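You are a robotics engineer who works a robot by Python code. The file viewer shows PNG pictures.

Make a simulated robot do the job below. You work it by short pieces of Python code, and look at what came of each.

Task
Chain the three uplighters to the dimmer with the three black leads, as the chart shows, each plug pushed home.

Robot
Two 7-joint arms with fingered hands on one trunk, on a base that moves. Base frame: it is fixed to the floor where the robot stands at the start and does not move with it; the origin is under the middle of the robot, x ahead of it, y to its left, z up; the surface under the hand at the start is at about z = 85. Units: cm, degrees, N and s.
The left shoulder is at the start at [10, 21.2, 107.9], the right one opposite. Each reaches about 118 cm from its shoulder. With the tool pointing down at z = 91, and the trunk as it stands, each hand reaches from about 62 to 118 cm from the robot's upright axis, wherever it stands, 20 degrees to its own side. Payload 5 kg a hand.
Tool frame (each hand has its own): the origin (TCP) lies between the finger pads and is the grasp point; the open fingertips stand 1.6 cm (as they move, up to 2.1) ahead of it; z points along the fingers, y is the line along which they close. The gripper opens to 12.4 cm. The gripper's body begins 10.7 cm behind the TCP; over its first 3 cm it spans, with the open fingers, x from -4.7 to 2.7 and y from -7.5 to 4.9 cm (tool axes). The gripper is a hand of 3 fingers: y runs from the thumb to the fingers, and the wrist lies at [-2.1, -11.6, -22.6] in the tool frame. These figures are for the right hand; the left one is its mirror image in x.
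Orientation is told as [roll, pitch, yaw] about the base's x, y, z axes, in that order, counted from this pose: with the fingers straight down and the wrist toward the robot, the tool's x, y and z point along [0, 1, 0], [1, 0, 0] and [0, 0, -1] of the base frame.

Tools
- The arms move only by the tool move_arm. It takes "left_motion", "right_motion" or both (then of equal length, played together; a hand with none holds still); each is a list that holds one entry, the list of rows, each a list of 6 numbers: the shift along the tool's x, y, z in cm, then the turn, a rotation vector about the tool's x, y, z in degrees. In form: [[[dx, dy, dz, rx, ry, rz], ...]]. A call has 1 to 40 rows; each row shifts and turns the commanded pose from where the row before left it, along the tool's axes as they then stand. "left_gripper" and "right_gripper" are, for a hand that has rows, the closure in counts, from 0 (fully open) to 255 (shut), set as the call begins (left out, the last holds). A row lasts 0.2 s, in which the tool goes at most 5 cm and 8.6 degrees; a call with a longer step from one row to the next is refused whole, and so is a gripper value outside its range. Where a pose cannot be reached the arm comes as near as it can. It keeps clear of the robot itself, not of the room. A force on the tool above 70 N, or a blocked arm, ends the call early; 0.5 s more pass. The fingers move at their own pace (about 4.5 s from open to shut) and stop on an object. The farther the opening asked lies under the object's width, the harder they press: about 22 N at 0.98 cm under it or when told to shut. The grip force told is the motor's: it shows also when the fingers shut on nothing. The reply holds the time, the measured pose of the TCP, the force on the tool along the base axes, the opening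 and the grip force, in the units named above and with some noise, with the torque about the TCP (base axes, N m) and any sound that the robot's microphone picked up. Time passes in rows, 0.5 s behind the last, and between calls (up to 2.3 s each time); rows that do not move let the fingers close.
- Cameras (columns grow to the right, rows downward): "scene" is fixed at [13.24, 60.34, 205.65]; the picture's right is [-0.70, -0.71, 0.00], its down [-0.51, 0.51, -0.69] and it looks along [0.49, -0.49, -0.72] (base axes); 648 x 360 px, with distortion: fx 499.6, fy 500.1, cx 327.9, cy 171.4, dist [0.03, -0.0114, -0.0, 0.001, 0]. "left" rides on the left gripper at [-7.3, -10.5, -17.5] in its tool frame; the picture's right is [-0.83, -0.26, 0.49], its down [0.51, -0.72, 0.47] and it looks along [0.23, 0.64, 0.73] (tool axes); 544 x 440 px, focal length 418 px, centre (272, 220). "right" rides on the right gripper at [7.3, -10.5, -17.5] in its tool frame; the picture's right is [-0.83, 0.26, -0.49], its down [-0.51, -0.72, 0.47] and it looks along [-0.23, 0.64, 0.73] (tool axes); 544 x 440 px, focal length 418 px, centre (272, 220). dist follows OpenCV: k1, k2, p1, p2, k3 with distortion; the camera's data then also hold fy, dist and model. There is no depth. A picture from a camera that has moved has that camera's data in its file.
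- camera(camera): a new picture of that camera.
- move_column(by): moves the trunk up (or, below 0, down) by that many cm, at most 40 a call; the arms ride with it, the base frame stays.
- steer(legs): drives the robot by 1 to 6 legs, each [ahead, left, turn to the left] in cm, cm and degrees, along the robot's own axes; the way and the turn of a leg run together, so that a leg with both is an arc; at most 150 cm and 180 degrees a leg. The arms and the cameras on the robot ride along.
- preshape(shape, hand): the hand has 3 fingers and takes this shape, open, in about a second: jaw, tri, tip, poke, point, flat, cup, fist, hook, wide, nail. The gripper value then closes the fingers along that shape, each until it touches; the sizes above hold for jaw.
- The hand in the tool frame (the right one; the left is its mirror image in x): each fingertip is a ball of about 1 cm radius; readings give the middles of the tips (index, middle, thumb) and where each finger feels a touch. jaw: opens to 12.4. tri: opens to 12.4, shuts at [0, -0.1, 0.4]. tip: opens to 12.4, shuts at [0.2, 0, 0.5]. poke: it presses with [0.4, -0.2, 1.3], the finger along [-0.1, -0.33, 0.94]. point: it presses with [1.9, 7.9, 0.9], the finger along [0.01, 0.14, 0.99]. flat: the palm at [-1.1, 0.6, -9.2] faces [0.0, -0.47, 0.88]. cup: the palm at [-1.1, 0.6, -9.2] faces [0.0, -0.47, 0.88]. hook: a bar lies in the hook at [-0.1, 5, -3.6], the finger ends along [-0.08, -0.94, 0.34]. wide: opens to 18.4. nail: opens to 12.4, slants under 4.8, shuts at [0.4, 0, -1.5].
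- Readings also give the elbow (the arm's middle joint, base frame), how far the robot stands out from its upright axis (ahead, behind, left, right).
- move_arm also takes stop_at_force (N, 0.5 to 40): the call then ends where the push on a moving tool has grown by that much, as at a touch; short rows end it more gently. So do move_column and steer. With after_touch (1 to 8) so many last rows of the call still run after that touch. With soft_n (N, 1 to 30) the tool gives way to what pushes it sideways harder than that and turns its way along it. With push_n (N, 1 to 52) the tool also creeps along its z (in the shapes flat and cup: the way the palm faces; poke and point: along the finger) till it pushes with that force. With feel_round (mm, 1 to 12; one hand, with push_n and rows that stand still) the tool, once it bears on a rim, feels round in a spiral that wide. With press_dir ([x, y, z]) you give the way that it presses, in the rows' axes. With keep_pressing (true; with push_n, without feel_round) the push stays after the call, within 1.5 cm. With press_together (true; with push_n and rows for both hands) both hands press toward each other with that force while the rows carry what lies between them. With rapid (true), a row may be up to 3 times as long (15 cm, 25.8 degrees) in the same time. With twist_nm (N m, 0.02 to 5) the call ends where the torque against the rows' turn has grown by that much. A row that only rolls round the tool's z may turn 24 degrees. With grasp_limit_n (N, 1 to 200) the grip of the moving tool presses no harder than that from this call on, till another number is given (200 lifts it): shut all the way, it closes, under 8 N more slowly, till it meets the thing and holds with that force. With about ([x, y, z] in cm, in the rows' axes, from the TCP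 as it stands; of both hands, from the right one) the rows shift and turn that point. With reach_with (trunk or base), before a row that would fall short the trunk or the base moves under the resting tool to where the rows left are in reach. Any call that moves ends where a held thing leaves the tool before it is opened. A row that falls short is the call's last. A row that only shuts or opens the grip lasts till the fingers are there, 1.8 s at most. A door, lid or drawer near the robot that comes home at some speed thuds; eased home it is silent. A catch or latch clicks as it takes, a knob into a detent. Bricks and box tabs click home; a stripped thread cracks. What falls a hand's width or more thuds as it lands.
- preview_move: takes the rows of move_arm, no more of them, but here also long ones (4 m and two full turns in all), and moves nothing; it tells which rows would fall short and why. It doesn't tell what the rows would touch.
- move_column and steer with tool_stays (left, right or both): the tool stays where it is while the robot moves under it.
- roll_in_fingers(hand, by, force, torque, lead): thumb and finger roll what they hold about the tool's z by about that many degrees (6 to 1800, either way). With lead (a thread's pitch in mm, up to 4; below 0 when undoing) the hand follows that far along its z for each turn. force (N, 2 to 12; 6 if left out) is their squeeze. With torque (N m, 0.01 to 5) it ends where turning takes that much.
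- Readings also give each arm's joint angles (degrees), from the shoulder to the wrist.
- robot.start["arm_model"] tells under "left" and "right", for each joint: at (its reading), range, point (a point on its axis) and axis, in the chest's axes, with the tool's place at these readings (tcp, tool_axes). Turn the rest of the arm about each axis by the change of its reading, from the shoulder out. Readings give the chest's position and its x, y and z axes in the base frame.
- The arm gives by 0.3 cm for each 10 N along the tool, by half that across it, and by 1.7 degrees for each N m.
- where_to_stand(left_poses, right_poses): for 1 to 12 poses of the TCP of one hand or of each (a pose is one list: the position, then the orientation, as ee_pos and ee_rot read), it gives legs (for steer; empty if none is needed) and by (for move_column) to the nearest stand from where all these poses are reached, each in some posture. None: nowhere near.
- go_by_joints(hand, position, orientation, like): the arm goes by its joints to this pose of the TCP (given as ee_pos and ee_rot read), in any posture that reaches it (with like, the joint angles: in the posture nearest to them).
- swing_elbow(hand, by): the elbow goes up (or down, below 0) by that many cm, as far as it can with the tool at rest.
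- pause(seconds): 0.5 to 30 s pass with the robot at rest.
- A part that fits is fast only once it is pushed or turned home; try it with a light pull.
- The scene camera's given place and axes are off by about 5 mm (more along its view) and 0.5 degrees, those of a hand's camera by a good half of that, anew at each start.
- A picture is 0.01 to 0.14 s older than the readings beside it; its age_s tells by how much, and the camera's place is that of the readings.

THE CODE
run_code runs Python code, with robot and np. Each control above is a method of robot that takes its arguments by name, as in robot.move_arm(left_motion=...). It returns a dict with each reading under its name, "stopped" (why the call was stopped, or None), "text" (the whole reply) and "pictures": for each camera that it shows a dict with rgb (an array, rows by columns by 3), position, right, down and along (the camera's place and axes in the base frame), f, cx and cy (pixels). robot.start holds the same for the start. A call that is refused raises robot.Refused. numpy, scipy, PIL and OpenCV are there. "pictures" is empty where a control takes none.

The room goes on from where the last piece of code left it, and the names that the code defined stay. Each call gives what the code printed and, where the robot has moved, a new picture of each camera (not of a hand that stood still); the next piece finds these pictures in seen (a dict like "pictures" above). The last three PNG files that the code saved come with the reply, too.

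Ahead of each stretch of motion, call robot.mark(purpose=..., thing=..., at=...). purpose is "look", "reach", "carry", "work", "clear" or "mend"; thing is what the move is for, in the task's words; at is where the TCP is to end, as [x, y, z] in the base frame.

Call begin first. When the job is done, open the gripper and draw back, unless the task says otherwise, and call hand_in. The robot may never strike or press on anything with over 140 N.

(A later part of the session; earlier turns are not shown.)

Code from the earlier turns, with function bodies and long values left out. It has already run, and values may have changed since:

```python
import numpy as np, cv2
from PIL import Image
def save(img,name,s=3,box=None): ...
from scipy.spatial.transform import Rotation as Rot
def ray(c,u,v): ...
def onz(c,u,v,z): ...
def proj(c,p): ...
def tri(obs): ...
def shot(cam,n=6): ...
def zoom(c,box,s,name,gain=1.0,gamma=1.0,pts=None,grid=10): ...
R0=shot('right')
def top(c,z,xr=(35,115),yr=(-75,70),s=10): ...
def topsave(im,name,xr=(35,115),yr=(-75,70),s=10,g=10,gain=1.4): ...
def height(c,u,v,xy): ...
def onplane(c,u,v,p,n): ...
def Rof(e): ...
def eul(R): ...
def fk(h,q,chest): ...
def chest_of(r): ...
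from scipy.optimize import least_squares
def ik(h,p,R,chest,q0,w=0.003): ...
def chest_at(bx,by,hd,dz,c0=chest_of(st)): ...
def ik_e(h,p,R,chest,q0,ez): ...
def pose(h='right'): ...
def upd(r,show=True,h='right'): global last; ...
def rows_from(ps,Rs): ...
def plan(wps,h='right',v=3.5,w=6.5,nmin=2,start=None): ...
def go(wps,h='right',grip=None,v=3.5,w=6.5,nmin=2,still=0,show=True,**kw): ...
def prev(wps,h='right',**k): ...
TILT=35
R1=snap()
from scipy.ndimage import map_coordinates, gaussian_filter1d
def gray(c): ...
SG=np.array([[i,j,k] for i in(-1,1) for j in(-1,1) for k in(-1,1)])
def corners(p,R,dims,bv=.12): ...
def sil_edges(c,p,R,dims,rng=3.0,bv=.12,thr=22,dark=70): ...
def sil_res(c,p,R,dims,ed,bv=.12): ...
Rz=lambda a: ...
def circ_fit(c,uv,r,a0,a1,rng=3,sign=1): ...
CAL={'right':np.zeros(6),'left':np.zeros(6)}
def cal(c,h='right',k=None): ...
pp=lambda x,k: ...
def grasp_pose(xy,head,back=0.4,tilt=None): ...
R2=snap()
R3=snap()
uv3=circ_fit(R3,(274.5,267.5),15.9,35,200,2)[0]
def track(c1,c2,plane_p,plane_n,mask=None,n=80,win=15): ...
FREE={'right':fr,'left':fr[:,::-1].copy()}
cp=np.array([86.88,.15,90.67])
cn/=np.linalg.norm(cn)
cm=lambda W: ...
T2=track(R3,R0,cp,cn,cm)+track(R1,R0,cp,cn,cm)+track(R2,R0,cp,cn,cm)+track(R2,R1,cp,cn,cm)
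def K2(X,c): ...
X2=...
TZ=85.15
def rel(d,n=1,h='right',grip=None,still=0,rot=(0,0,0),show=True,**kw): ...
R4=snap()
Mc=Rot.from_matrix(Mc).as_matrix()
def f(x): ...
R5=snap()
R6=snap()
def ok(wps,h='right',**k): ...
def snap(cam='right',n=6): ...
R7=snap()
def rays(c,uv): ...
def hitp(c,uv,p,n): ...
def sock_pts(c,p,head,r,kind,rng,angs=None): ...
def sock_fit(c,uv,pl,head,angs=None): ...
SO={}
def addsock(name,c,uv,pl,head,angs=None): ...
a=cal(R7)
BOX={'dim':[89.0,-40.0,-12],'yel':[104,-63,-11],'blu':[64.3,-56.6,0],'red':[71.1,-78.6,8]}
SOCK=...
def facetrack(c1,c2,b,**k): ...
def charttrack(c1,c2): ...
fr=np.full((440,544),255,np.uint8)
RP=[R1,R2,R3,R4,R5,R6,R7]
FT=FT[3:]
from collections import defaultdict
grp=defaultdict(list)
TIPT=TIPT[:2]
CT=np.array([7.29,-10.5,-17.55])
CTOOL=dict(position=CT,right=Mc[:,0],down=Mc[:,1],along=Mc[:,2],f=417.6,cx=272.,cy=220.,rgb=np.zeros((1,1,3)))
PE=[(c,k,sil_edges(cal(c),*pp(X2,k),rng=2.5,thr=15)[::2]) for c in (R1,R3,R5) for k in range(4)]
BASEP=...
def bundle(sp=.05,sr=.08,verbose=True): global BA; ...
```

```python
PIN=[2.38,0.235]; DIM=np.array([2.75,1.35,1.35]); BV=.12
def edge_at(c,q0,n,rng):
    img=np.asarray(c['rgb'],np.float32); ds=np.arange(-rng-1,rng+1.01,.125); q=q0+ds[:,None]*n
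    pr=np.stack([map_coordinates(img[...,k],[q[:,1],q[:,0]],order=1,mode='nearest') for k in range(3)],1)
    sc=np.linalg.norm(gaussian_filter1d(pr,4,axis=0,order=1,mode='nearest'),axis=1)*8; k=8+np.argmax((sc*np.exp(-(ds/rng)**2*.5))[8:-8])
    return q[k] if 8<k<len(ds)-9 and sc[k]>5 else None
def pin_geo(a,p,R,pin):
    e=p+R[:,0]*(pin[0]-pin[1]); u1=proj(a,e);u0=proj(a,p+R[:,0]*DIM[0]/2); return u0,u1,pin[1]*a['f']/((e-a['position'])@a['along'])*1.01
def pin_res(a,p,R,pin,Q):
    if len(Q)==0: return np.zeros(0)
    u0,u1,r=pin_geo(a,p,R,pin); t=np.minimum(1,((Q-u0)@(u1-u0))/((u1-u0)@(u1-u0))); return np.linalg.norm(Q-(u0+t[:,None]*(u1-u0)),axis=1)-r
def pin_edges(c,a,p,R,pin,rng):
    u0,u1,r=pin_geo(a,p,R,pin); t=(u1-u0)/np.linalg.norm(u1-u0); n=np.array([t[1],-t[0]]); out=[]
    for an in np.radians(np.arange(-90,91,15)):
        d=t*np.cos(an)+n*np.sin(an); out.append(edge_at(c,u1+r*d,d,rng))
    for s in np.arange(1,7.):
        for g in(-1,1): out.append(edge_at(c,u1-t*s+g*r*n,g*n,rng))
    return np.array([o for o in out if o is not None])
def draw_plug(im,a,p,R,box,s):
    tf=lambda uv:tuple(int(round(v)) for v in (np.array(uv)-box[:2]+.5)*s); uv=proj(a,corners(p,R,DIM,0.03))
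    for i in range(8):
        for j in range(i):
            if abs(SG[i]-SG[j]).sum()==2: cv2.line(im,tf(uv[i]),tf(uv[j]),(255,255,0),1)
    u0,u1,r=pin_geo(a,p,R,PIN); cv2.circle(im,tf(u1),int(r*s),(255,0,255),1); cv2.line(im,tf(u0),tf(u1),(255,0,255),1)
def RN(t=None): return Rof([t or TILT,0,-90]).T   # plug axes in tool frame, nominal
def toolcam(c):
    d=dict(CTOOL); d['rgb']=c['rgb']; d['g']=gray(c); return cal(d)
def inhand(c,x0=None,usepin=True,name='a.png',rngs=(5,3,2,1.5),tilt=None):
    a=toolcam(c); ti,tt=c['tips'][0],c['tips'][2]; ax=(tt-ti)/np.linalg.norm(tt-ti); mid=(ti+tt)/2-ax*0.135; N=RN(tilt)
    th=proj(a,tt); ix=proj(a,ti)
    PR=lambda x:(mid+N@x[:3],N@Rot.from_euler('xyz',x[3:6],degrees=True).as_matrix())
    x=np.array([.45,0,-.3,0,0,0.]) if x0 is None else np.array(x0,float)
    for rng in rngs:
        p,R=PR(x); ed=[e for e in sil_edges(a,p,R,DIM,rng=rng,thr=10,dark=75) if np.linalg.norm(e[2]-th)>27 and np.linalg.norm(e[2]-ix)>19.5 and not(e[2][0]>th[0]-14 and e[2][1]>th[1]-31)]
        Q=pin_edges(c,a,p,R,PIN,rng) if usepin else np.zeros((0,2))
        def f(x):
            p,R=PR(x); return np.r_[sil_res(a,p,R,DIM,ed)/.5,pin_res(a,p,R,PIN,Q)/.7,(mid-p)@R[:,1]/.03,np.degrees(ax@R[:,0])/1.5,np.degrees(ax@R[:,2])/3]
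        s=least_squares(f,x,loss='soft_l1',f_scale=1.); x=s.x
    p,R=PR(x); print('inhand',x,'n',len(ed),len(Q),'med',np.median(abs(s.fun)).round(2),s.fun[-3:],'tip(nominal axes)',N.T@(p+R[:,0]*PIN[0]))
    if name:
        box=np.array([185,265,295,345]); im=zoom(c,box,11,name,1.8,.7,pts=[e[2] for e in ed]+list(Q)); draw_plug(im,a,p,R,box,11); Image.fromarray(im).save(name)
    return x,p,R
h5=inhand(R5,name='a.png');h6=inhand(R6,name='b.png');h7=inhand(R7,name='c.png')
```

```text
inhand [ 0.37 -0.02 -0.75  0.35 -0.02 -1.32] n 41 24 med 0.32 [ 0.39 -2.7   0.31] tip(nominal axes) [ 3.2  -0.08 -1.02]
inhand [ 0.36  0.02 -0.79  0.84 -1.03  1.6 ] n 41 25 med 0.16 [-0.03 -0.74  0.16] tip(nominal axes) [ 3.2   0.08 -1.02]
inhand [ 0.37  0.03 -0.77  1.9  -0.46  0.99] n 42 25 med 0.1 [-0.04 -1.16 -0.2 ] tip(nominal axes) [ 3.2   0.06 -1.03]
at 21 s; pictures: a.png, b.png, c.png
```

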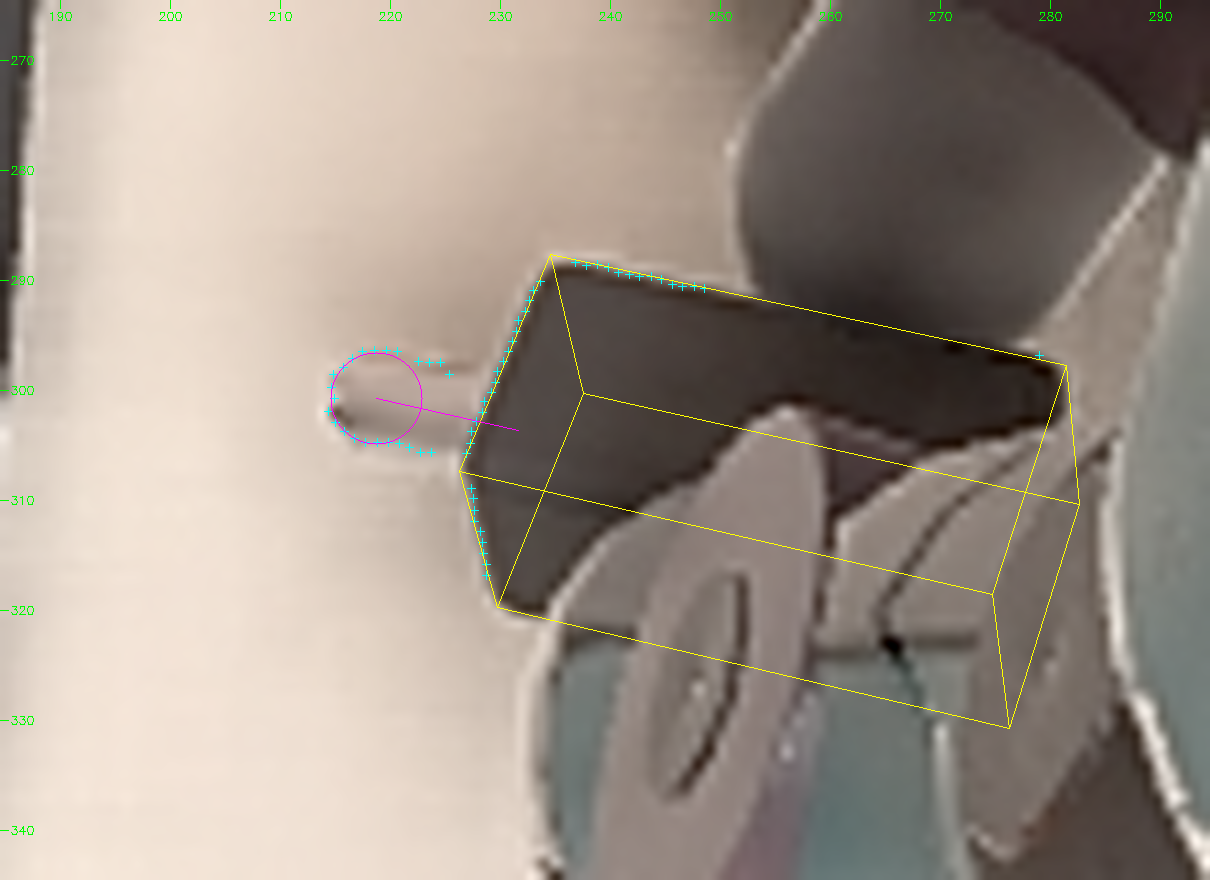

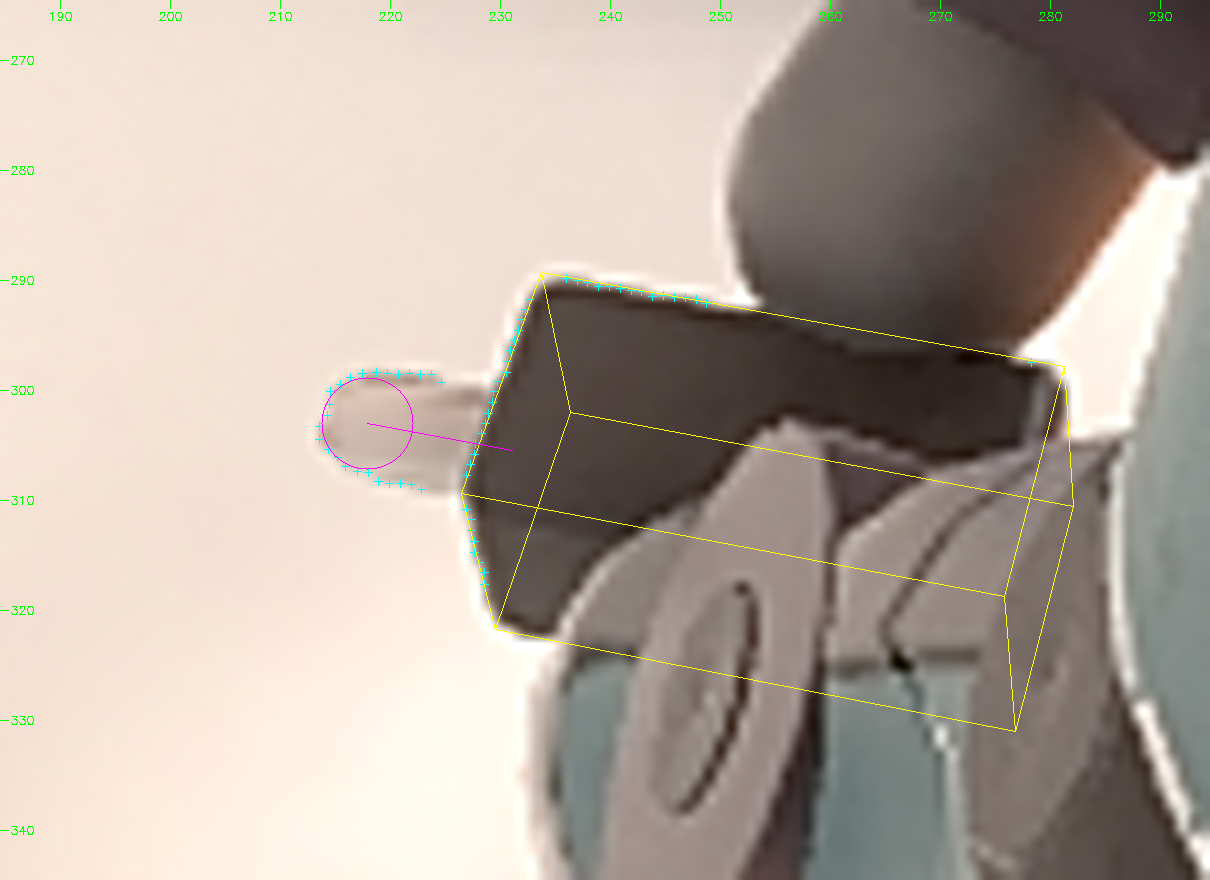

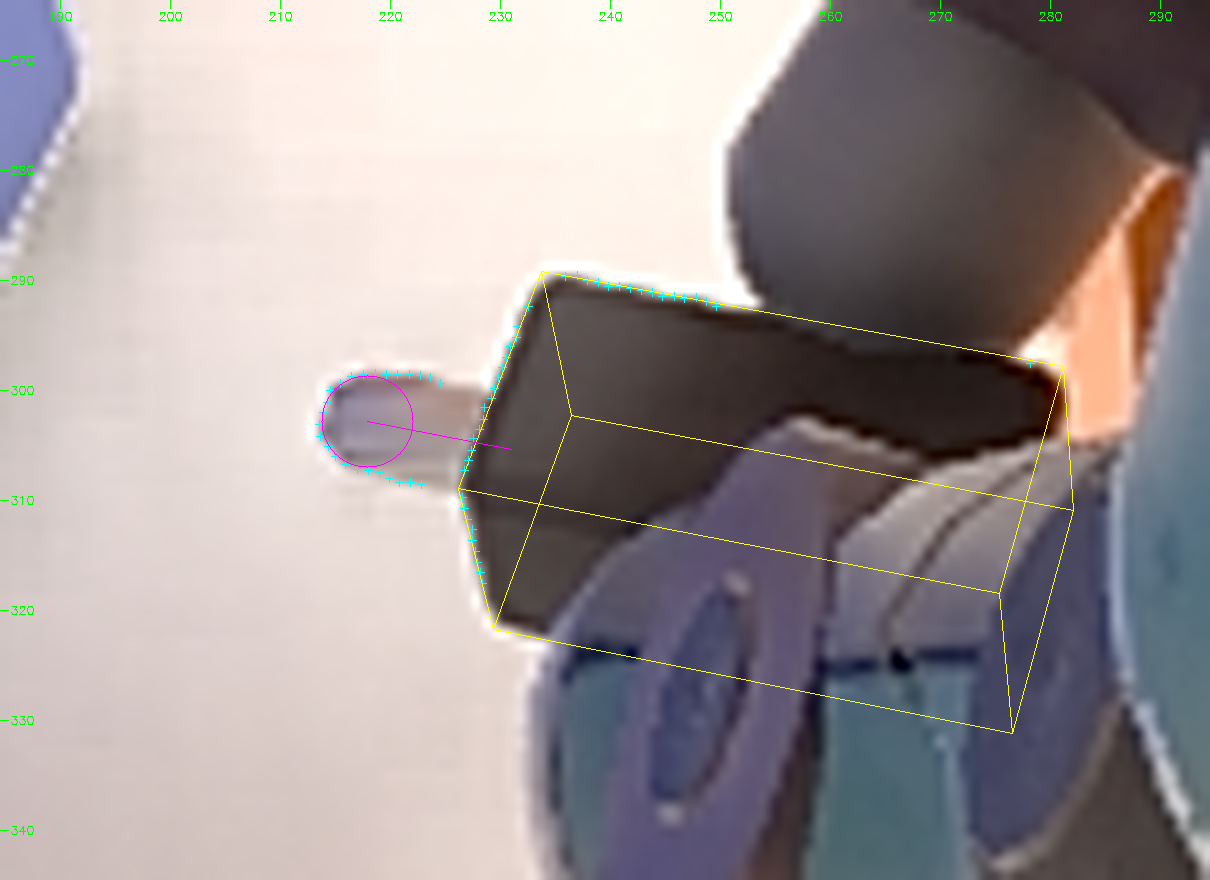

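```python
PIN=[2.39,0.26]
def campose(c):
    M=np.array([c['right'],c['down'],c['along']]).T; R=Rot.from_matrix(M@Mc.T).as_matrix(); return c['position']-R@CT,R
def sockpose(n):
    b,sg=SOCK[n]; x,y,h=BOX[b]; R=Rz(h); return np.r_[x,y,BA['SZ']]+R[:,1]*sg*BA['SP'],R
DEPTH=-0.07
def tip_tool(hh):
    _,p,R=hh; t=p+R[:,0]*PIN[0]; d=(t-CT)/np.linalg.norm(t-CT); return t+DEPTH*d,R[:,0]
def align(c,hh,S,gap,rotate=True):
    tp,tR=campose(c); t,ax=tip_tool(hh); sp,sR=S
    v=np.cross(tR@ax,sR[:,0]); R=Rot.from_rotvec(v/max(np.linalg.norm(v),1e-9)*np.arccos(np.clip((tR@ax)@sR[:,0],-1,1))).as_matrix()@tR if rotate else tR
    return (tp,tR),(sp-sR[:,0]*gap-R@t,R)
def run(rows,grip=None,show=True,h='right',**kw):
    a={h+'_motion':[rows]}
    if grip is not None: a[h+'_gripper']=grip
    return upd(robot.move_arm(**a,**kw),show,h)
def sock_local(c,n,angs=None):
    # socket's place as this picture sees it: bearing from the disc, depth from its known height
    sp,sR=sockpose(n); a=cal(c); o=sock_fit(c,proj(a,sp),sp,BOX[SOCK[n][0]][2],angs); SO.setdefault(n,[]).append((c,o))
    p=onz(a,*o['edge']['uv'],BA['SZ']); q=a['position']+(o['edge']['p']-a['position'])*BA['RD']/o['edge']['r']
    print('model',sp,'by height',p,'by size',q); return p,sR
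def report(c,hh,S):
    tp,tR=campose(c); t,ax=tip_tool(hh); e=S[1].T@(tp+tR@t-S[0]); an=np.degrees(S[1].T@tR@ax)[1:]; print('tip rel socket (in,left,up)',e,'axis (left,up) deg',an); return e
s0,tg=align(R7,h7,sockpose('bout'),0.5); print(tg[0],eul(tg[1]))
robot.mark(purpose='carry',thing='plug of the first black lead to blue OUT',at=tg[0].tolist())
run(plan([tg],start=s0,v=1.2)[0]+[[0.]*6])
R8=snap(); h8=inhand(R8,h7[0]); S=sock_local(R8,'bout',np.arange(-30,150,5)); report(R8,h8,S)
zoom(R8,(150,255,300,365),9,'b.png',1.8,.7);
```

```text
[ 60.53 -60.    89.91] [ 34.53   0.39 -90.53]
t: 22.5 | right_ee_pos: [60.25, -59.95, 89.85] | right_ee_rot: [34.6, 0.1, -90.8] | right_ft_force: [0.8, -0.8, 0.2] | right_wrist_torque: [-0.02, -0.02, -0.01] | right_gripper_width: 0.88 | right_grasp_force: 5.4 | right_shape: tip | right_fingertips: [[0.32, 1.43, 0.5], [-1.35, -0.3, -6.99], [0.1, -1.57, 0.45]] | right_touch: [[0.21, 0.62, 0.48], -, [0.11, -0.75, 0.42]] | right_joint angles: [133.9, 98.2, -97.4, 130.9, -139.6, 87.6, -43.8] | right_elbow: [6.65, -69.29, 107.05] | right joints allow a turn about the tool's z of: [250.0, -190.0]
inhand [ 0.34  0.02 -0.9  -0.36  0.49  2.88] n 42 25 med 0.13 [-0.14 -0.73 -0.42] tip(nominal axes) [ 3.18  0.07 -1.18]
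{'edge': (array([ 64.22, -60.06,  88.92]), np.float64(1.037), array([202.84, 299.4 ]), np.float64(0.024)), 'ring': (array([ 64.22, -60.34,  88.71]), np.float64(0.503), array([205.27, 297.18]), np.float64(0.021))}
model [ 64.22 -59.93  88.91] by height [ 64.22 -60.06  88.91] by size [ 64.73 -60.74  87.67]
tip rel socket (in,left,up) [-0.71  0.07 -0.09] axis (left,up) deg [ 1.75 -0.91]
at 22 s; pictures: scene, right, a.png, b.png
```

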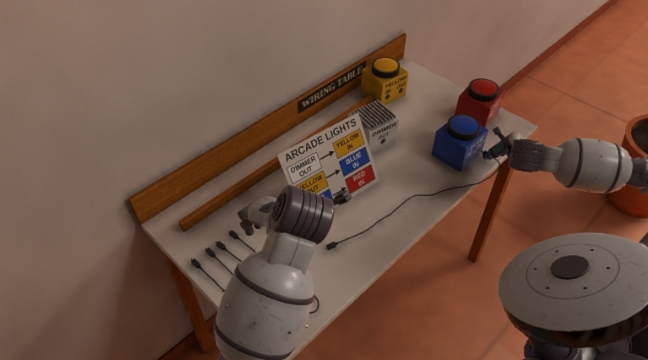

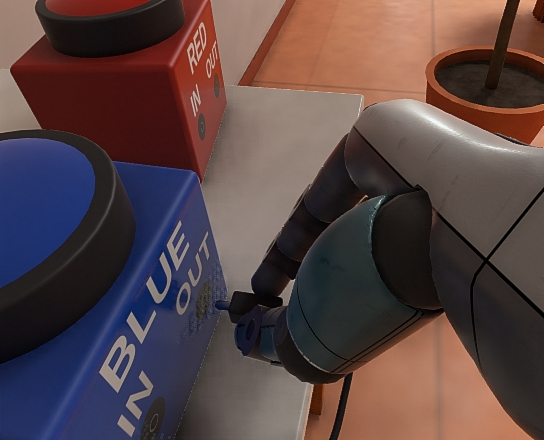

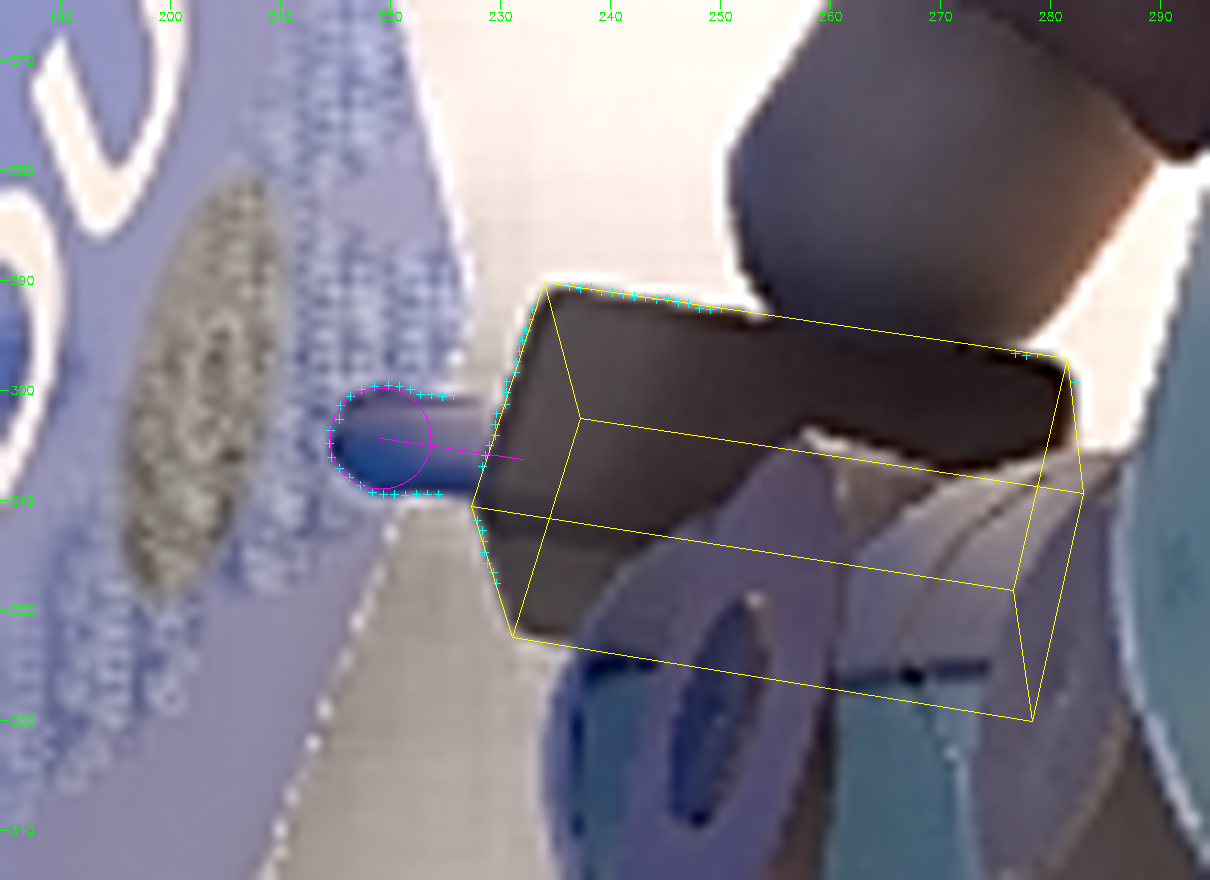

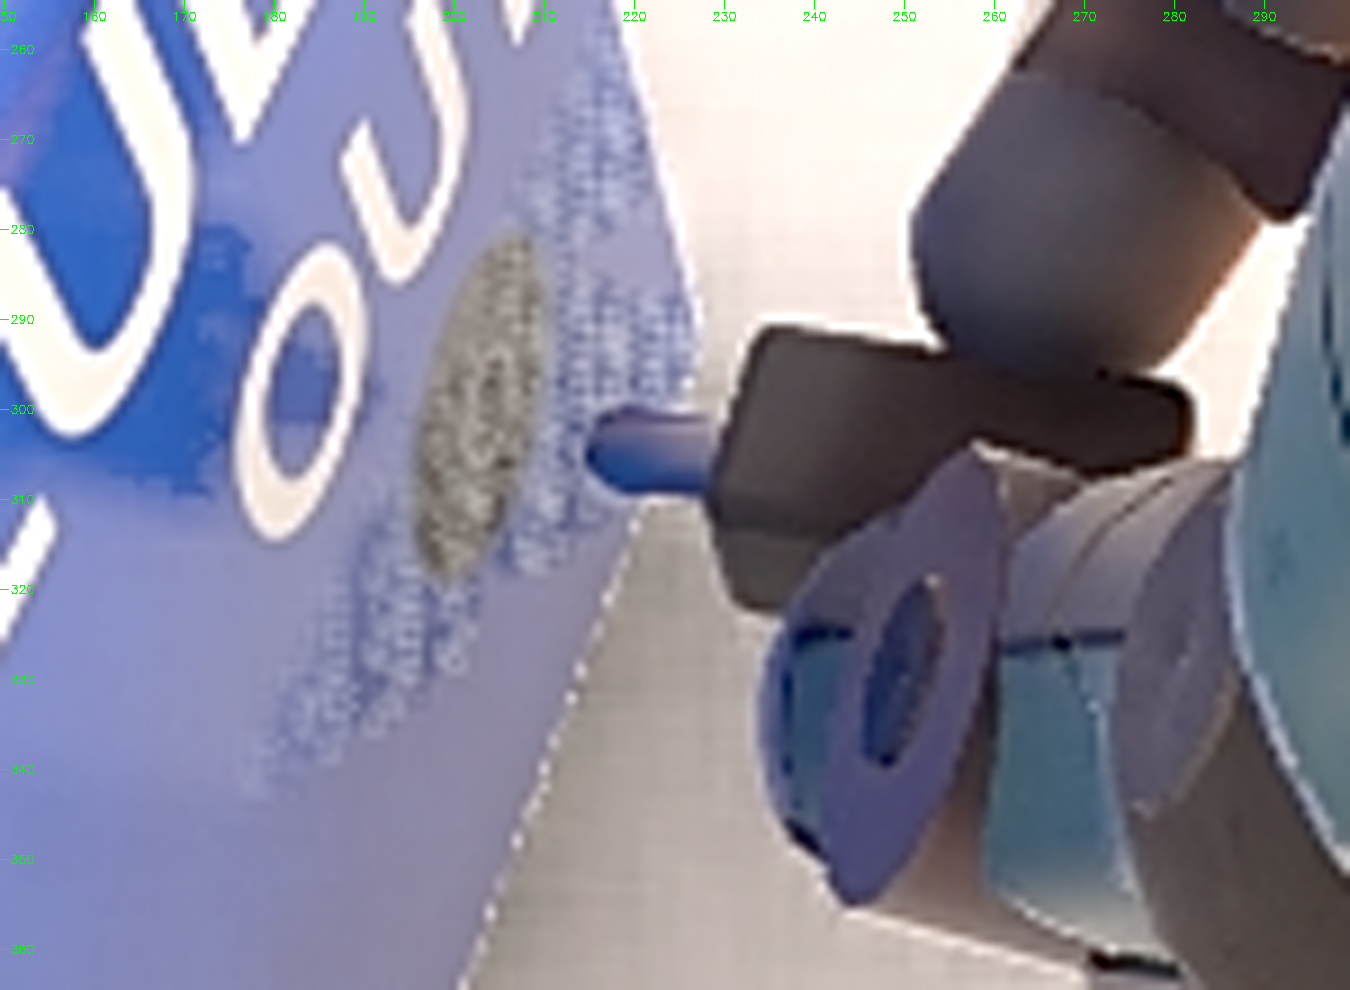

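```python
SO['bout'].pop()
def push(S,first,total,step=.15,**kw):
    p,R=pose(); sR=S[1]; ps=[p,p+sR@np.array(first,float)]; n=max(1,int(round((total-first[0])/step)))
    ps+=[ps[1]+sR[:,0]*(total-first[0])*(i+1)/n for i in range(n)]
    return run(rows_from(ps,[R]*len(ps))+[[0.]*6]*kw.pop('still',0),**kw)
robot.mark(purpose='work',thing='plug into blue OUT',at=[62.1,-60,89.9])
push(S,[.2,-.09,.04],1.8,stop_at_force=4)
R9=snap(); h9=inhand(R9,h8[0],usepin=False); report(R9,h9,S); report(R9,h8,S)
zoom(R9,(150,255,300,365),9,'b.png',1.8,.7);
```

```text
t: 25.0 | right_ee_pos: [61.39, -60.03, 90.02] | right_ee_rot: [34.6, 0.1, -90.8] | right_ft_force: [-2.0, -0.1, 1.9] | right_wrist_torque: [-0.01, 0.01, 0.01] | right_gripper_width: 0.7 | right_grasp_force: 10.8 | right_shape: tip | right_fingertips: [[0.29, 1.3, 0.61], [-1.25, -0.26, -7.13], [0.1, -1.46, 0.5]] | right_touch: [[0.19, 0.72, 0.49], -, [0.11, -0.71, 0.42]] | right_joint angles: [133.4, 96.9, -96.9, 129.6, -139.5, 87.6, -43.8] | right_elbow: [7.9, -69.2, 107.1] | right joints allow a turn about the tool's z of: [250.0, -190.0] | stopped in row 10 (right hand): the force on the tool changed by as much as was asked; the commanded pose now lies on the row's line, as far along as the tool got
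inhand [ 0.27  0.03 -0.8   0.38 -1.08  5.14] n 29 0 med 0.1 [-0.01  0.4  -0.26] tip(nominal axes) [ 3.14  0.19 -1.1 ]
tip rel socket (in,left,up) [0.26 0.11 0.08] axis (left,up) deg [4.   0.68]
tip rel socket (in,left,up) [ 0.3  -0.01 -0.  ] axis (left,up) deg [ 1.75 -0.89]
at 25 s; pictures: scene, right, a.png, b.png
```

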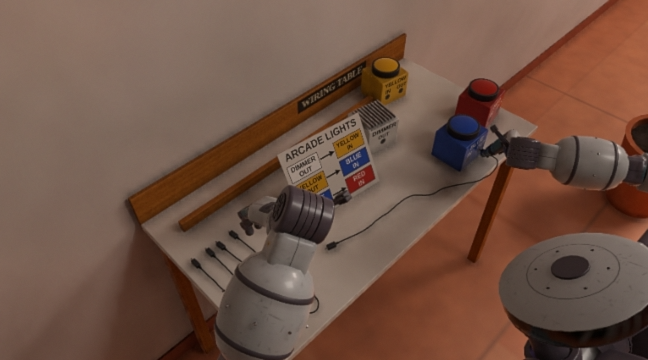

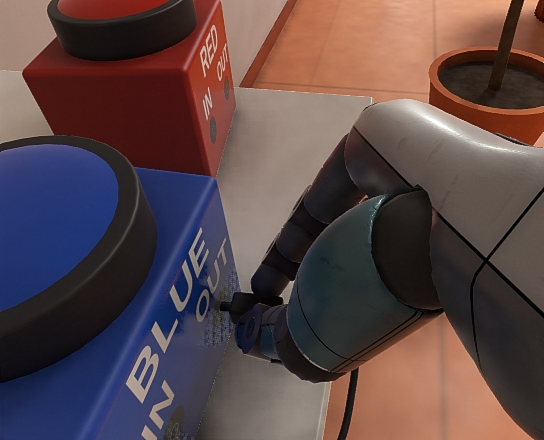

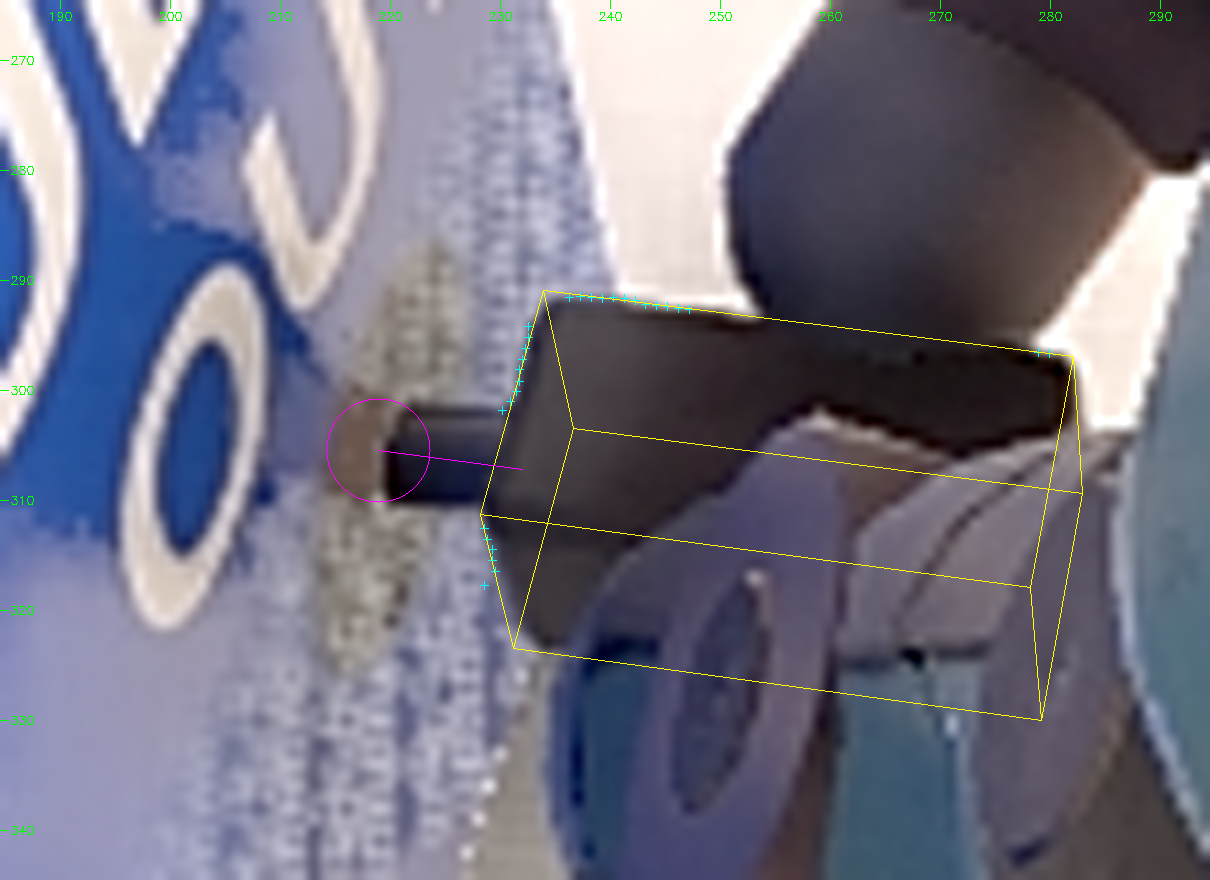

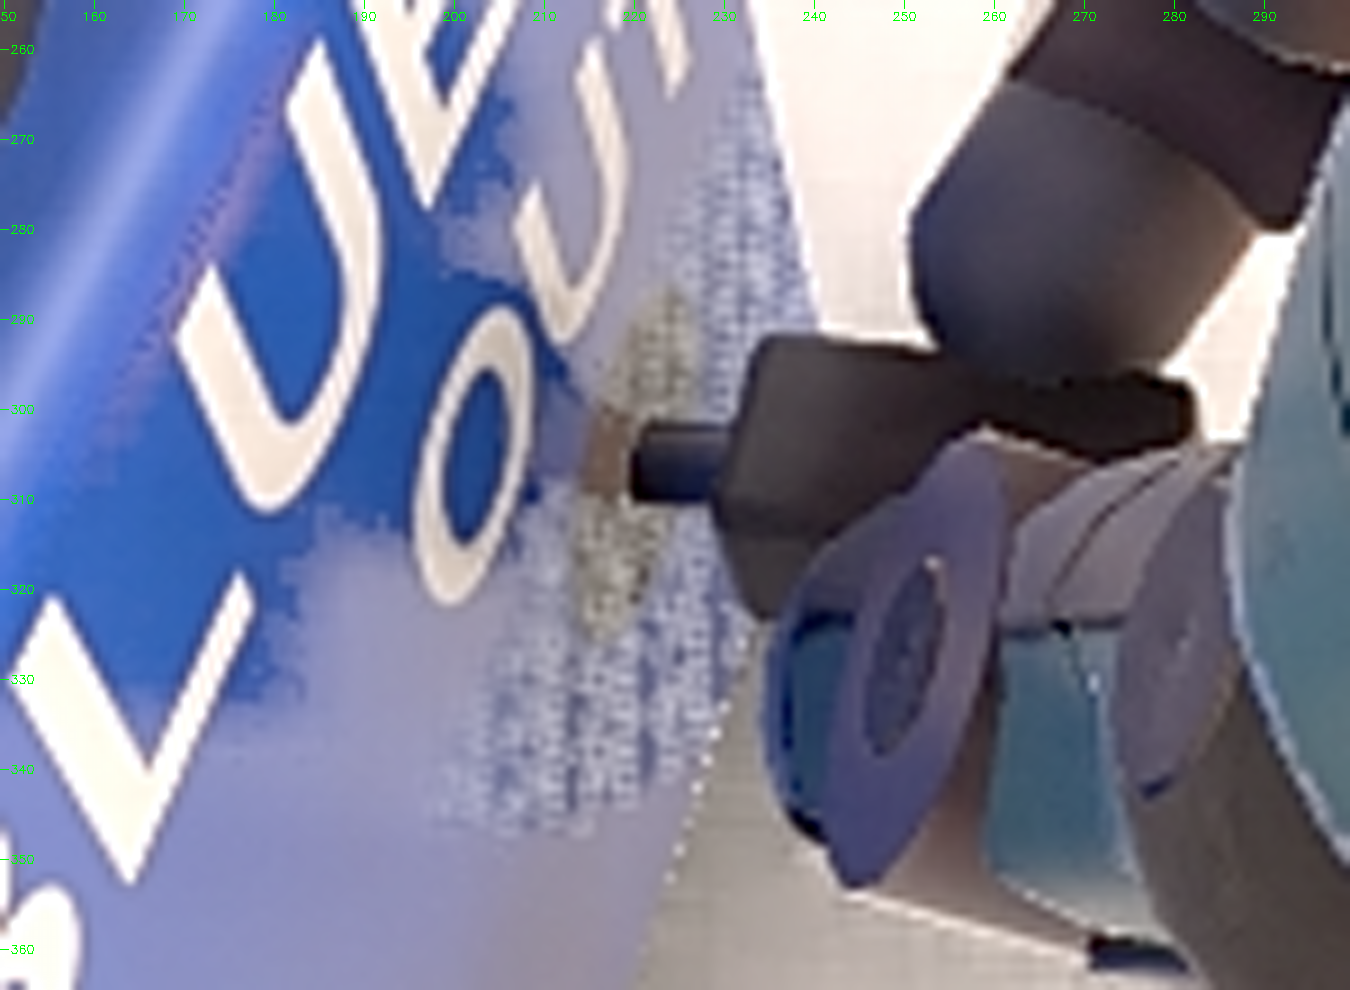

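```python
def push2(S,hh,first,total,yaw=0,pitch=0,step=.12,still=0,**kw):
    p,R=pose(); sR=S[1]; t,_=tip_tool(hh); tip=p+R@t
    R1_=Rot.from_rotvec(np.radians(yaw)*sR[:,2]-np.radians(pitch)*sR[:,1]).as_matrix()@R
    p1=tip+sR@np.array(first,float)-R1_@t; n=int(round(abs(total-first[0])/step))
    ps=[p,p1]+[p1+sR[:,0]*(total-first[0])*(i+1)/n for i in range(n)]
    return run(rows_from(ps,[R]+[R1_]*(n+1))+[[0.]*6]*still,**kw)
push2(S,h9,[0,.04,.11],0.95,yaw=-3,stop_at_force=6)
R10=snap(); h10=inhand(R10,h9[0],usepin=False); report(R10,h10,S); report(R10,h8,S)
zoom(R10,(150,255,300,365),9,'b.png',1.8,.7);
```

```text
t: 26.9 | right_ee_pos: [61.58, -59.8, 90.14] | right_ee_rot: [34.6, 0.1, -94.0] | right_ft_force: [-3.5, 0.1, 0.1] | right_wrist_torque: [-0.02, 0.0, -0.02] | right_gripper_width: 0.69 | right_grasp_force: 12.4 | right_shape: tip | right_fingertips: [[0.28, 1.29, 0.51], [-1.25, -0.26, -7.13], [0.1, -1.46, 0.5]] | right_touch: [[0.18, 0.75, 0.54], -, [0.13, -0.67, 0.41]] | right_joint angles: [132.8, 95.2, -96.4, 129.4, -139.3, 90.9, -40.5] | right_elbow: [9.23, -69.17, 107.14] | right joints allow a turn about the tool's z of: [240.0, -200.0] | stopped in row 7 (right hand): the force on the tool changed by as much as was asked; the commanded pose now lies on the row's line, as far along as the tool got
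inhand [ 0.29 -0.01 -0.89 -1.46  2.58  3.49] n 27 0 med 0.05 [ 0.01  0.26 -0.17] tip(nominal axes) [ 3.12  0.09 -1.3 ]
tip rel socket (in,left,up) [ 0.38  0.06 -0.08] axis (left,up) deg [-0.89 -2.93]
tip rel socket (in,left,up) [0.44 0.03 0.04] axis (left,up) deg [-1.51 -0.85]
at 27 s; pictures: scene, right, a.png, b.png
```

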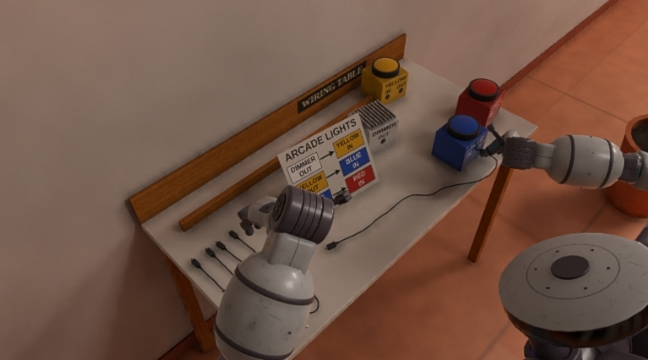

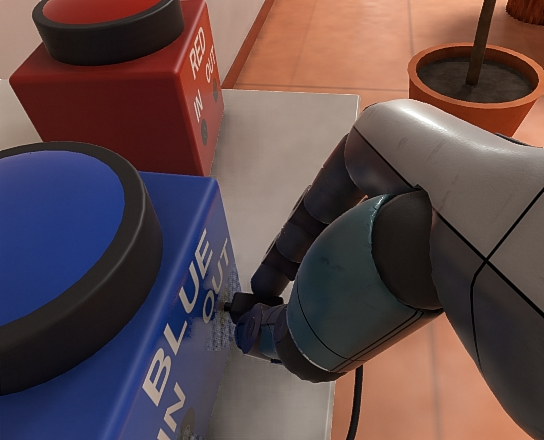

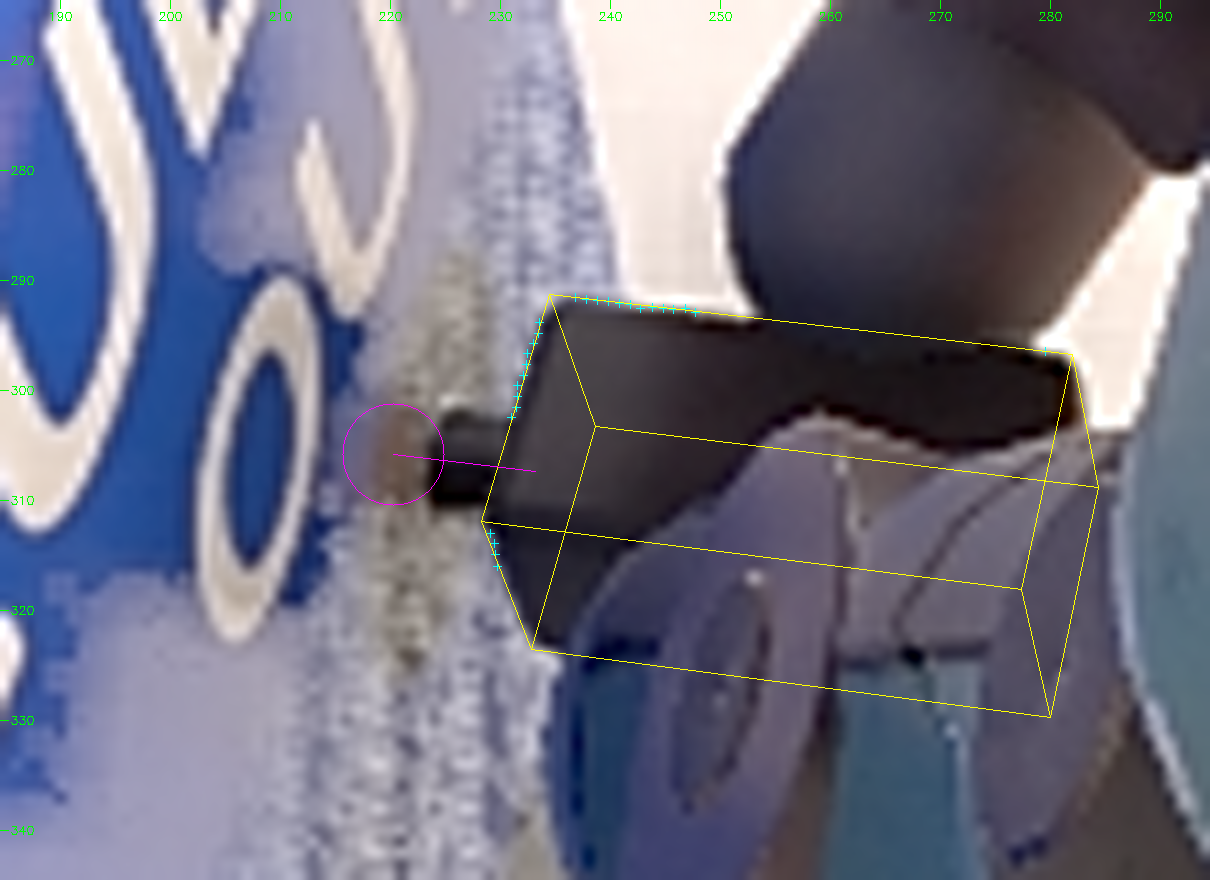

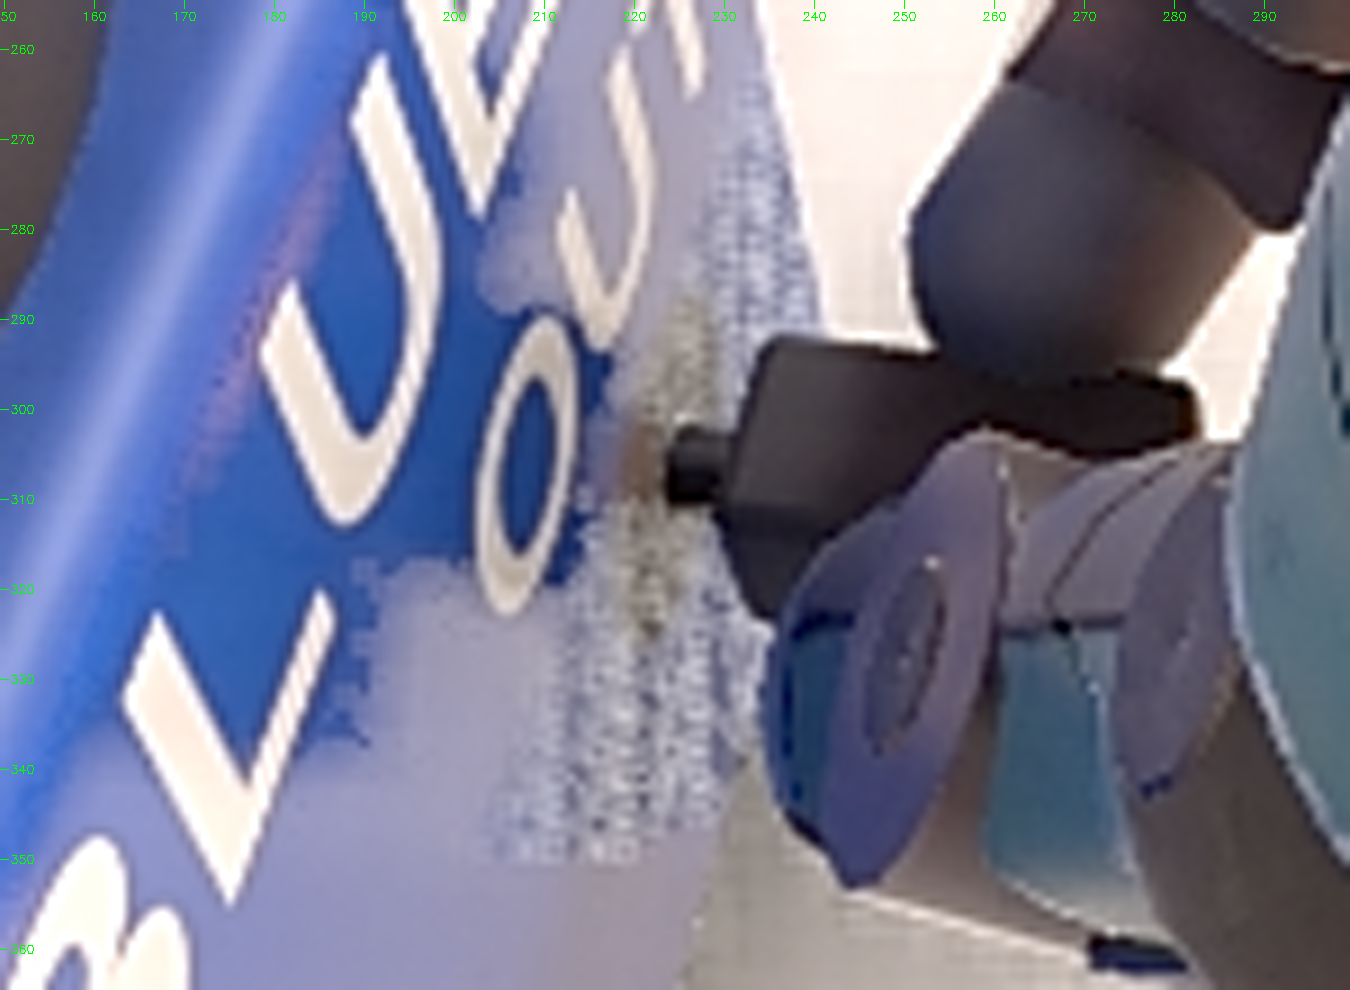

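```python
def boxshift(c,cref,b):
    _,_,_,u1,u2=facetrack(c,cref,b); x,y,h=BOX[b]; R=Rz(h); p=np.array([x,y,90.])
    if len(u1)<3: print('few tracks'); return np.zeros(2)
    W=hitp(cal(cref),u2,p,R[:,0]); a=cal(c)
    s=least_squares(lambda d:(proj(a,W+R[:,:2]@d)-u1).ravel(),[0,0],loss='soft_l1',f_scale=.5); print('box shift (in,left)',s.x,len(u1),np.median(abs(s.fun)).round(2)); return s.x
for c in (R8,R9,R10): boxshift(c,R7,'blu')
push2(S,h10,[0.1,0,0],0.85,stop_at_force=10)
R11=snap(); h11=inhand(R11,h10[0],usepin=False); report(R11,h11,S); report(R11,h8,S); boxshift(R11,R7,'blu')
zoom(R11,(150,255,300,365),9,'b.png',1.8,.7);
```

```text
box shift (in,left) [-0.06 -0.1 ] 36 0.11
box shift (in,left) [-0.11 -0.04] 29 0.13
box shift (in,left) [-0.15  0.01] 26 0.14
t: 28.6 | right_ee_pos: [62.01, -59.72, 90.25] | right_ee_rot: [34.5, 0.1, -93.8] | right_ft_force: [-11.5, -0.9, 2.2] | right_wrist_torque: [0.02, -0.02, -0.02] | right_gripper_width: 0.69 | right_grasp_force: 12.2 | right_shape: tip | right_fingertips: [[0.26, 1.19, 0.64], [-1.25, -0.26, -7.13], [0.05, -1.51, 0.43]] | right_touch: [[0.23, 0.66, 0.52], -, [0.07, -0.73, 0.42]] | right_joint angles: [132.6, 94.4, -96.1, 128.6, -139.2, 91.0, -40.5] | right_elbow: [10.03, -69.15, 107.46] | right joints allow a turn about the tool's z of: [240.0, -200.0]
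inhand [ 0.38  0.06 -0.79  1.43 -4.16  6.54] n 10 0 med 0.35 [-0.    0.29 -0.12] tip(nominal axes) [ 3.19  0.36 -0.97]
tip rel socket (in,left,up) [1.05 0.23 0.51] axis (left,up) deg [2.18 3.76]
tip rel socket (in,left,up) [ 1.01 -0.06  0.3 ] axis (left,up) deg [-1.47 -0.89]
box shift (in,left) [-0.03 -0.13] 22 0.19
at 29 s; pictures: scene, right, a.png, b.png
```

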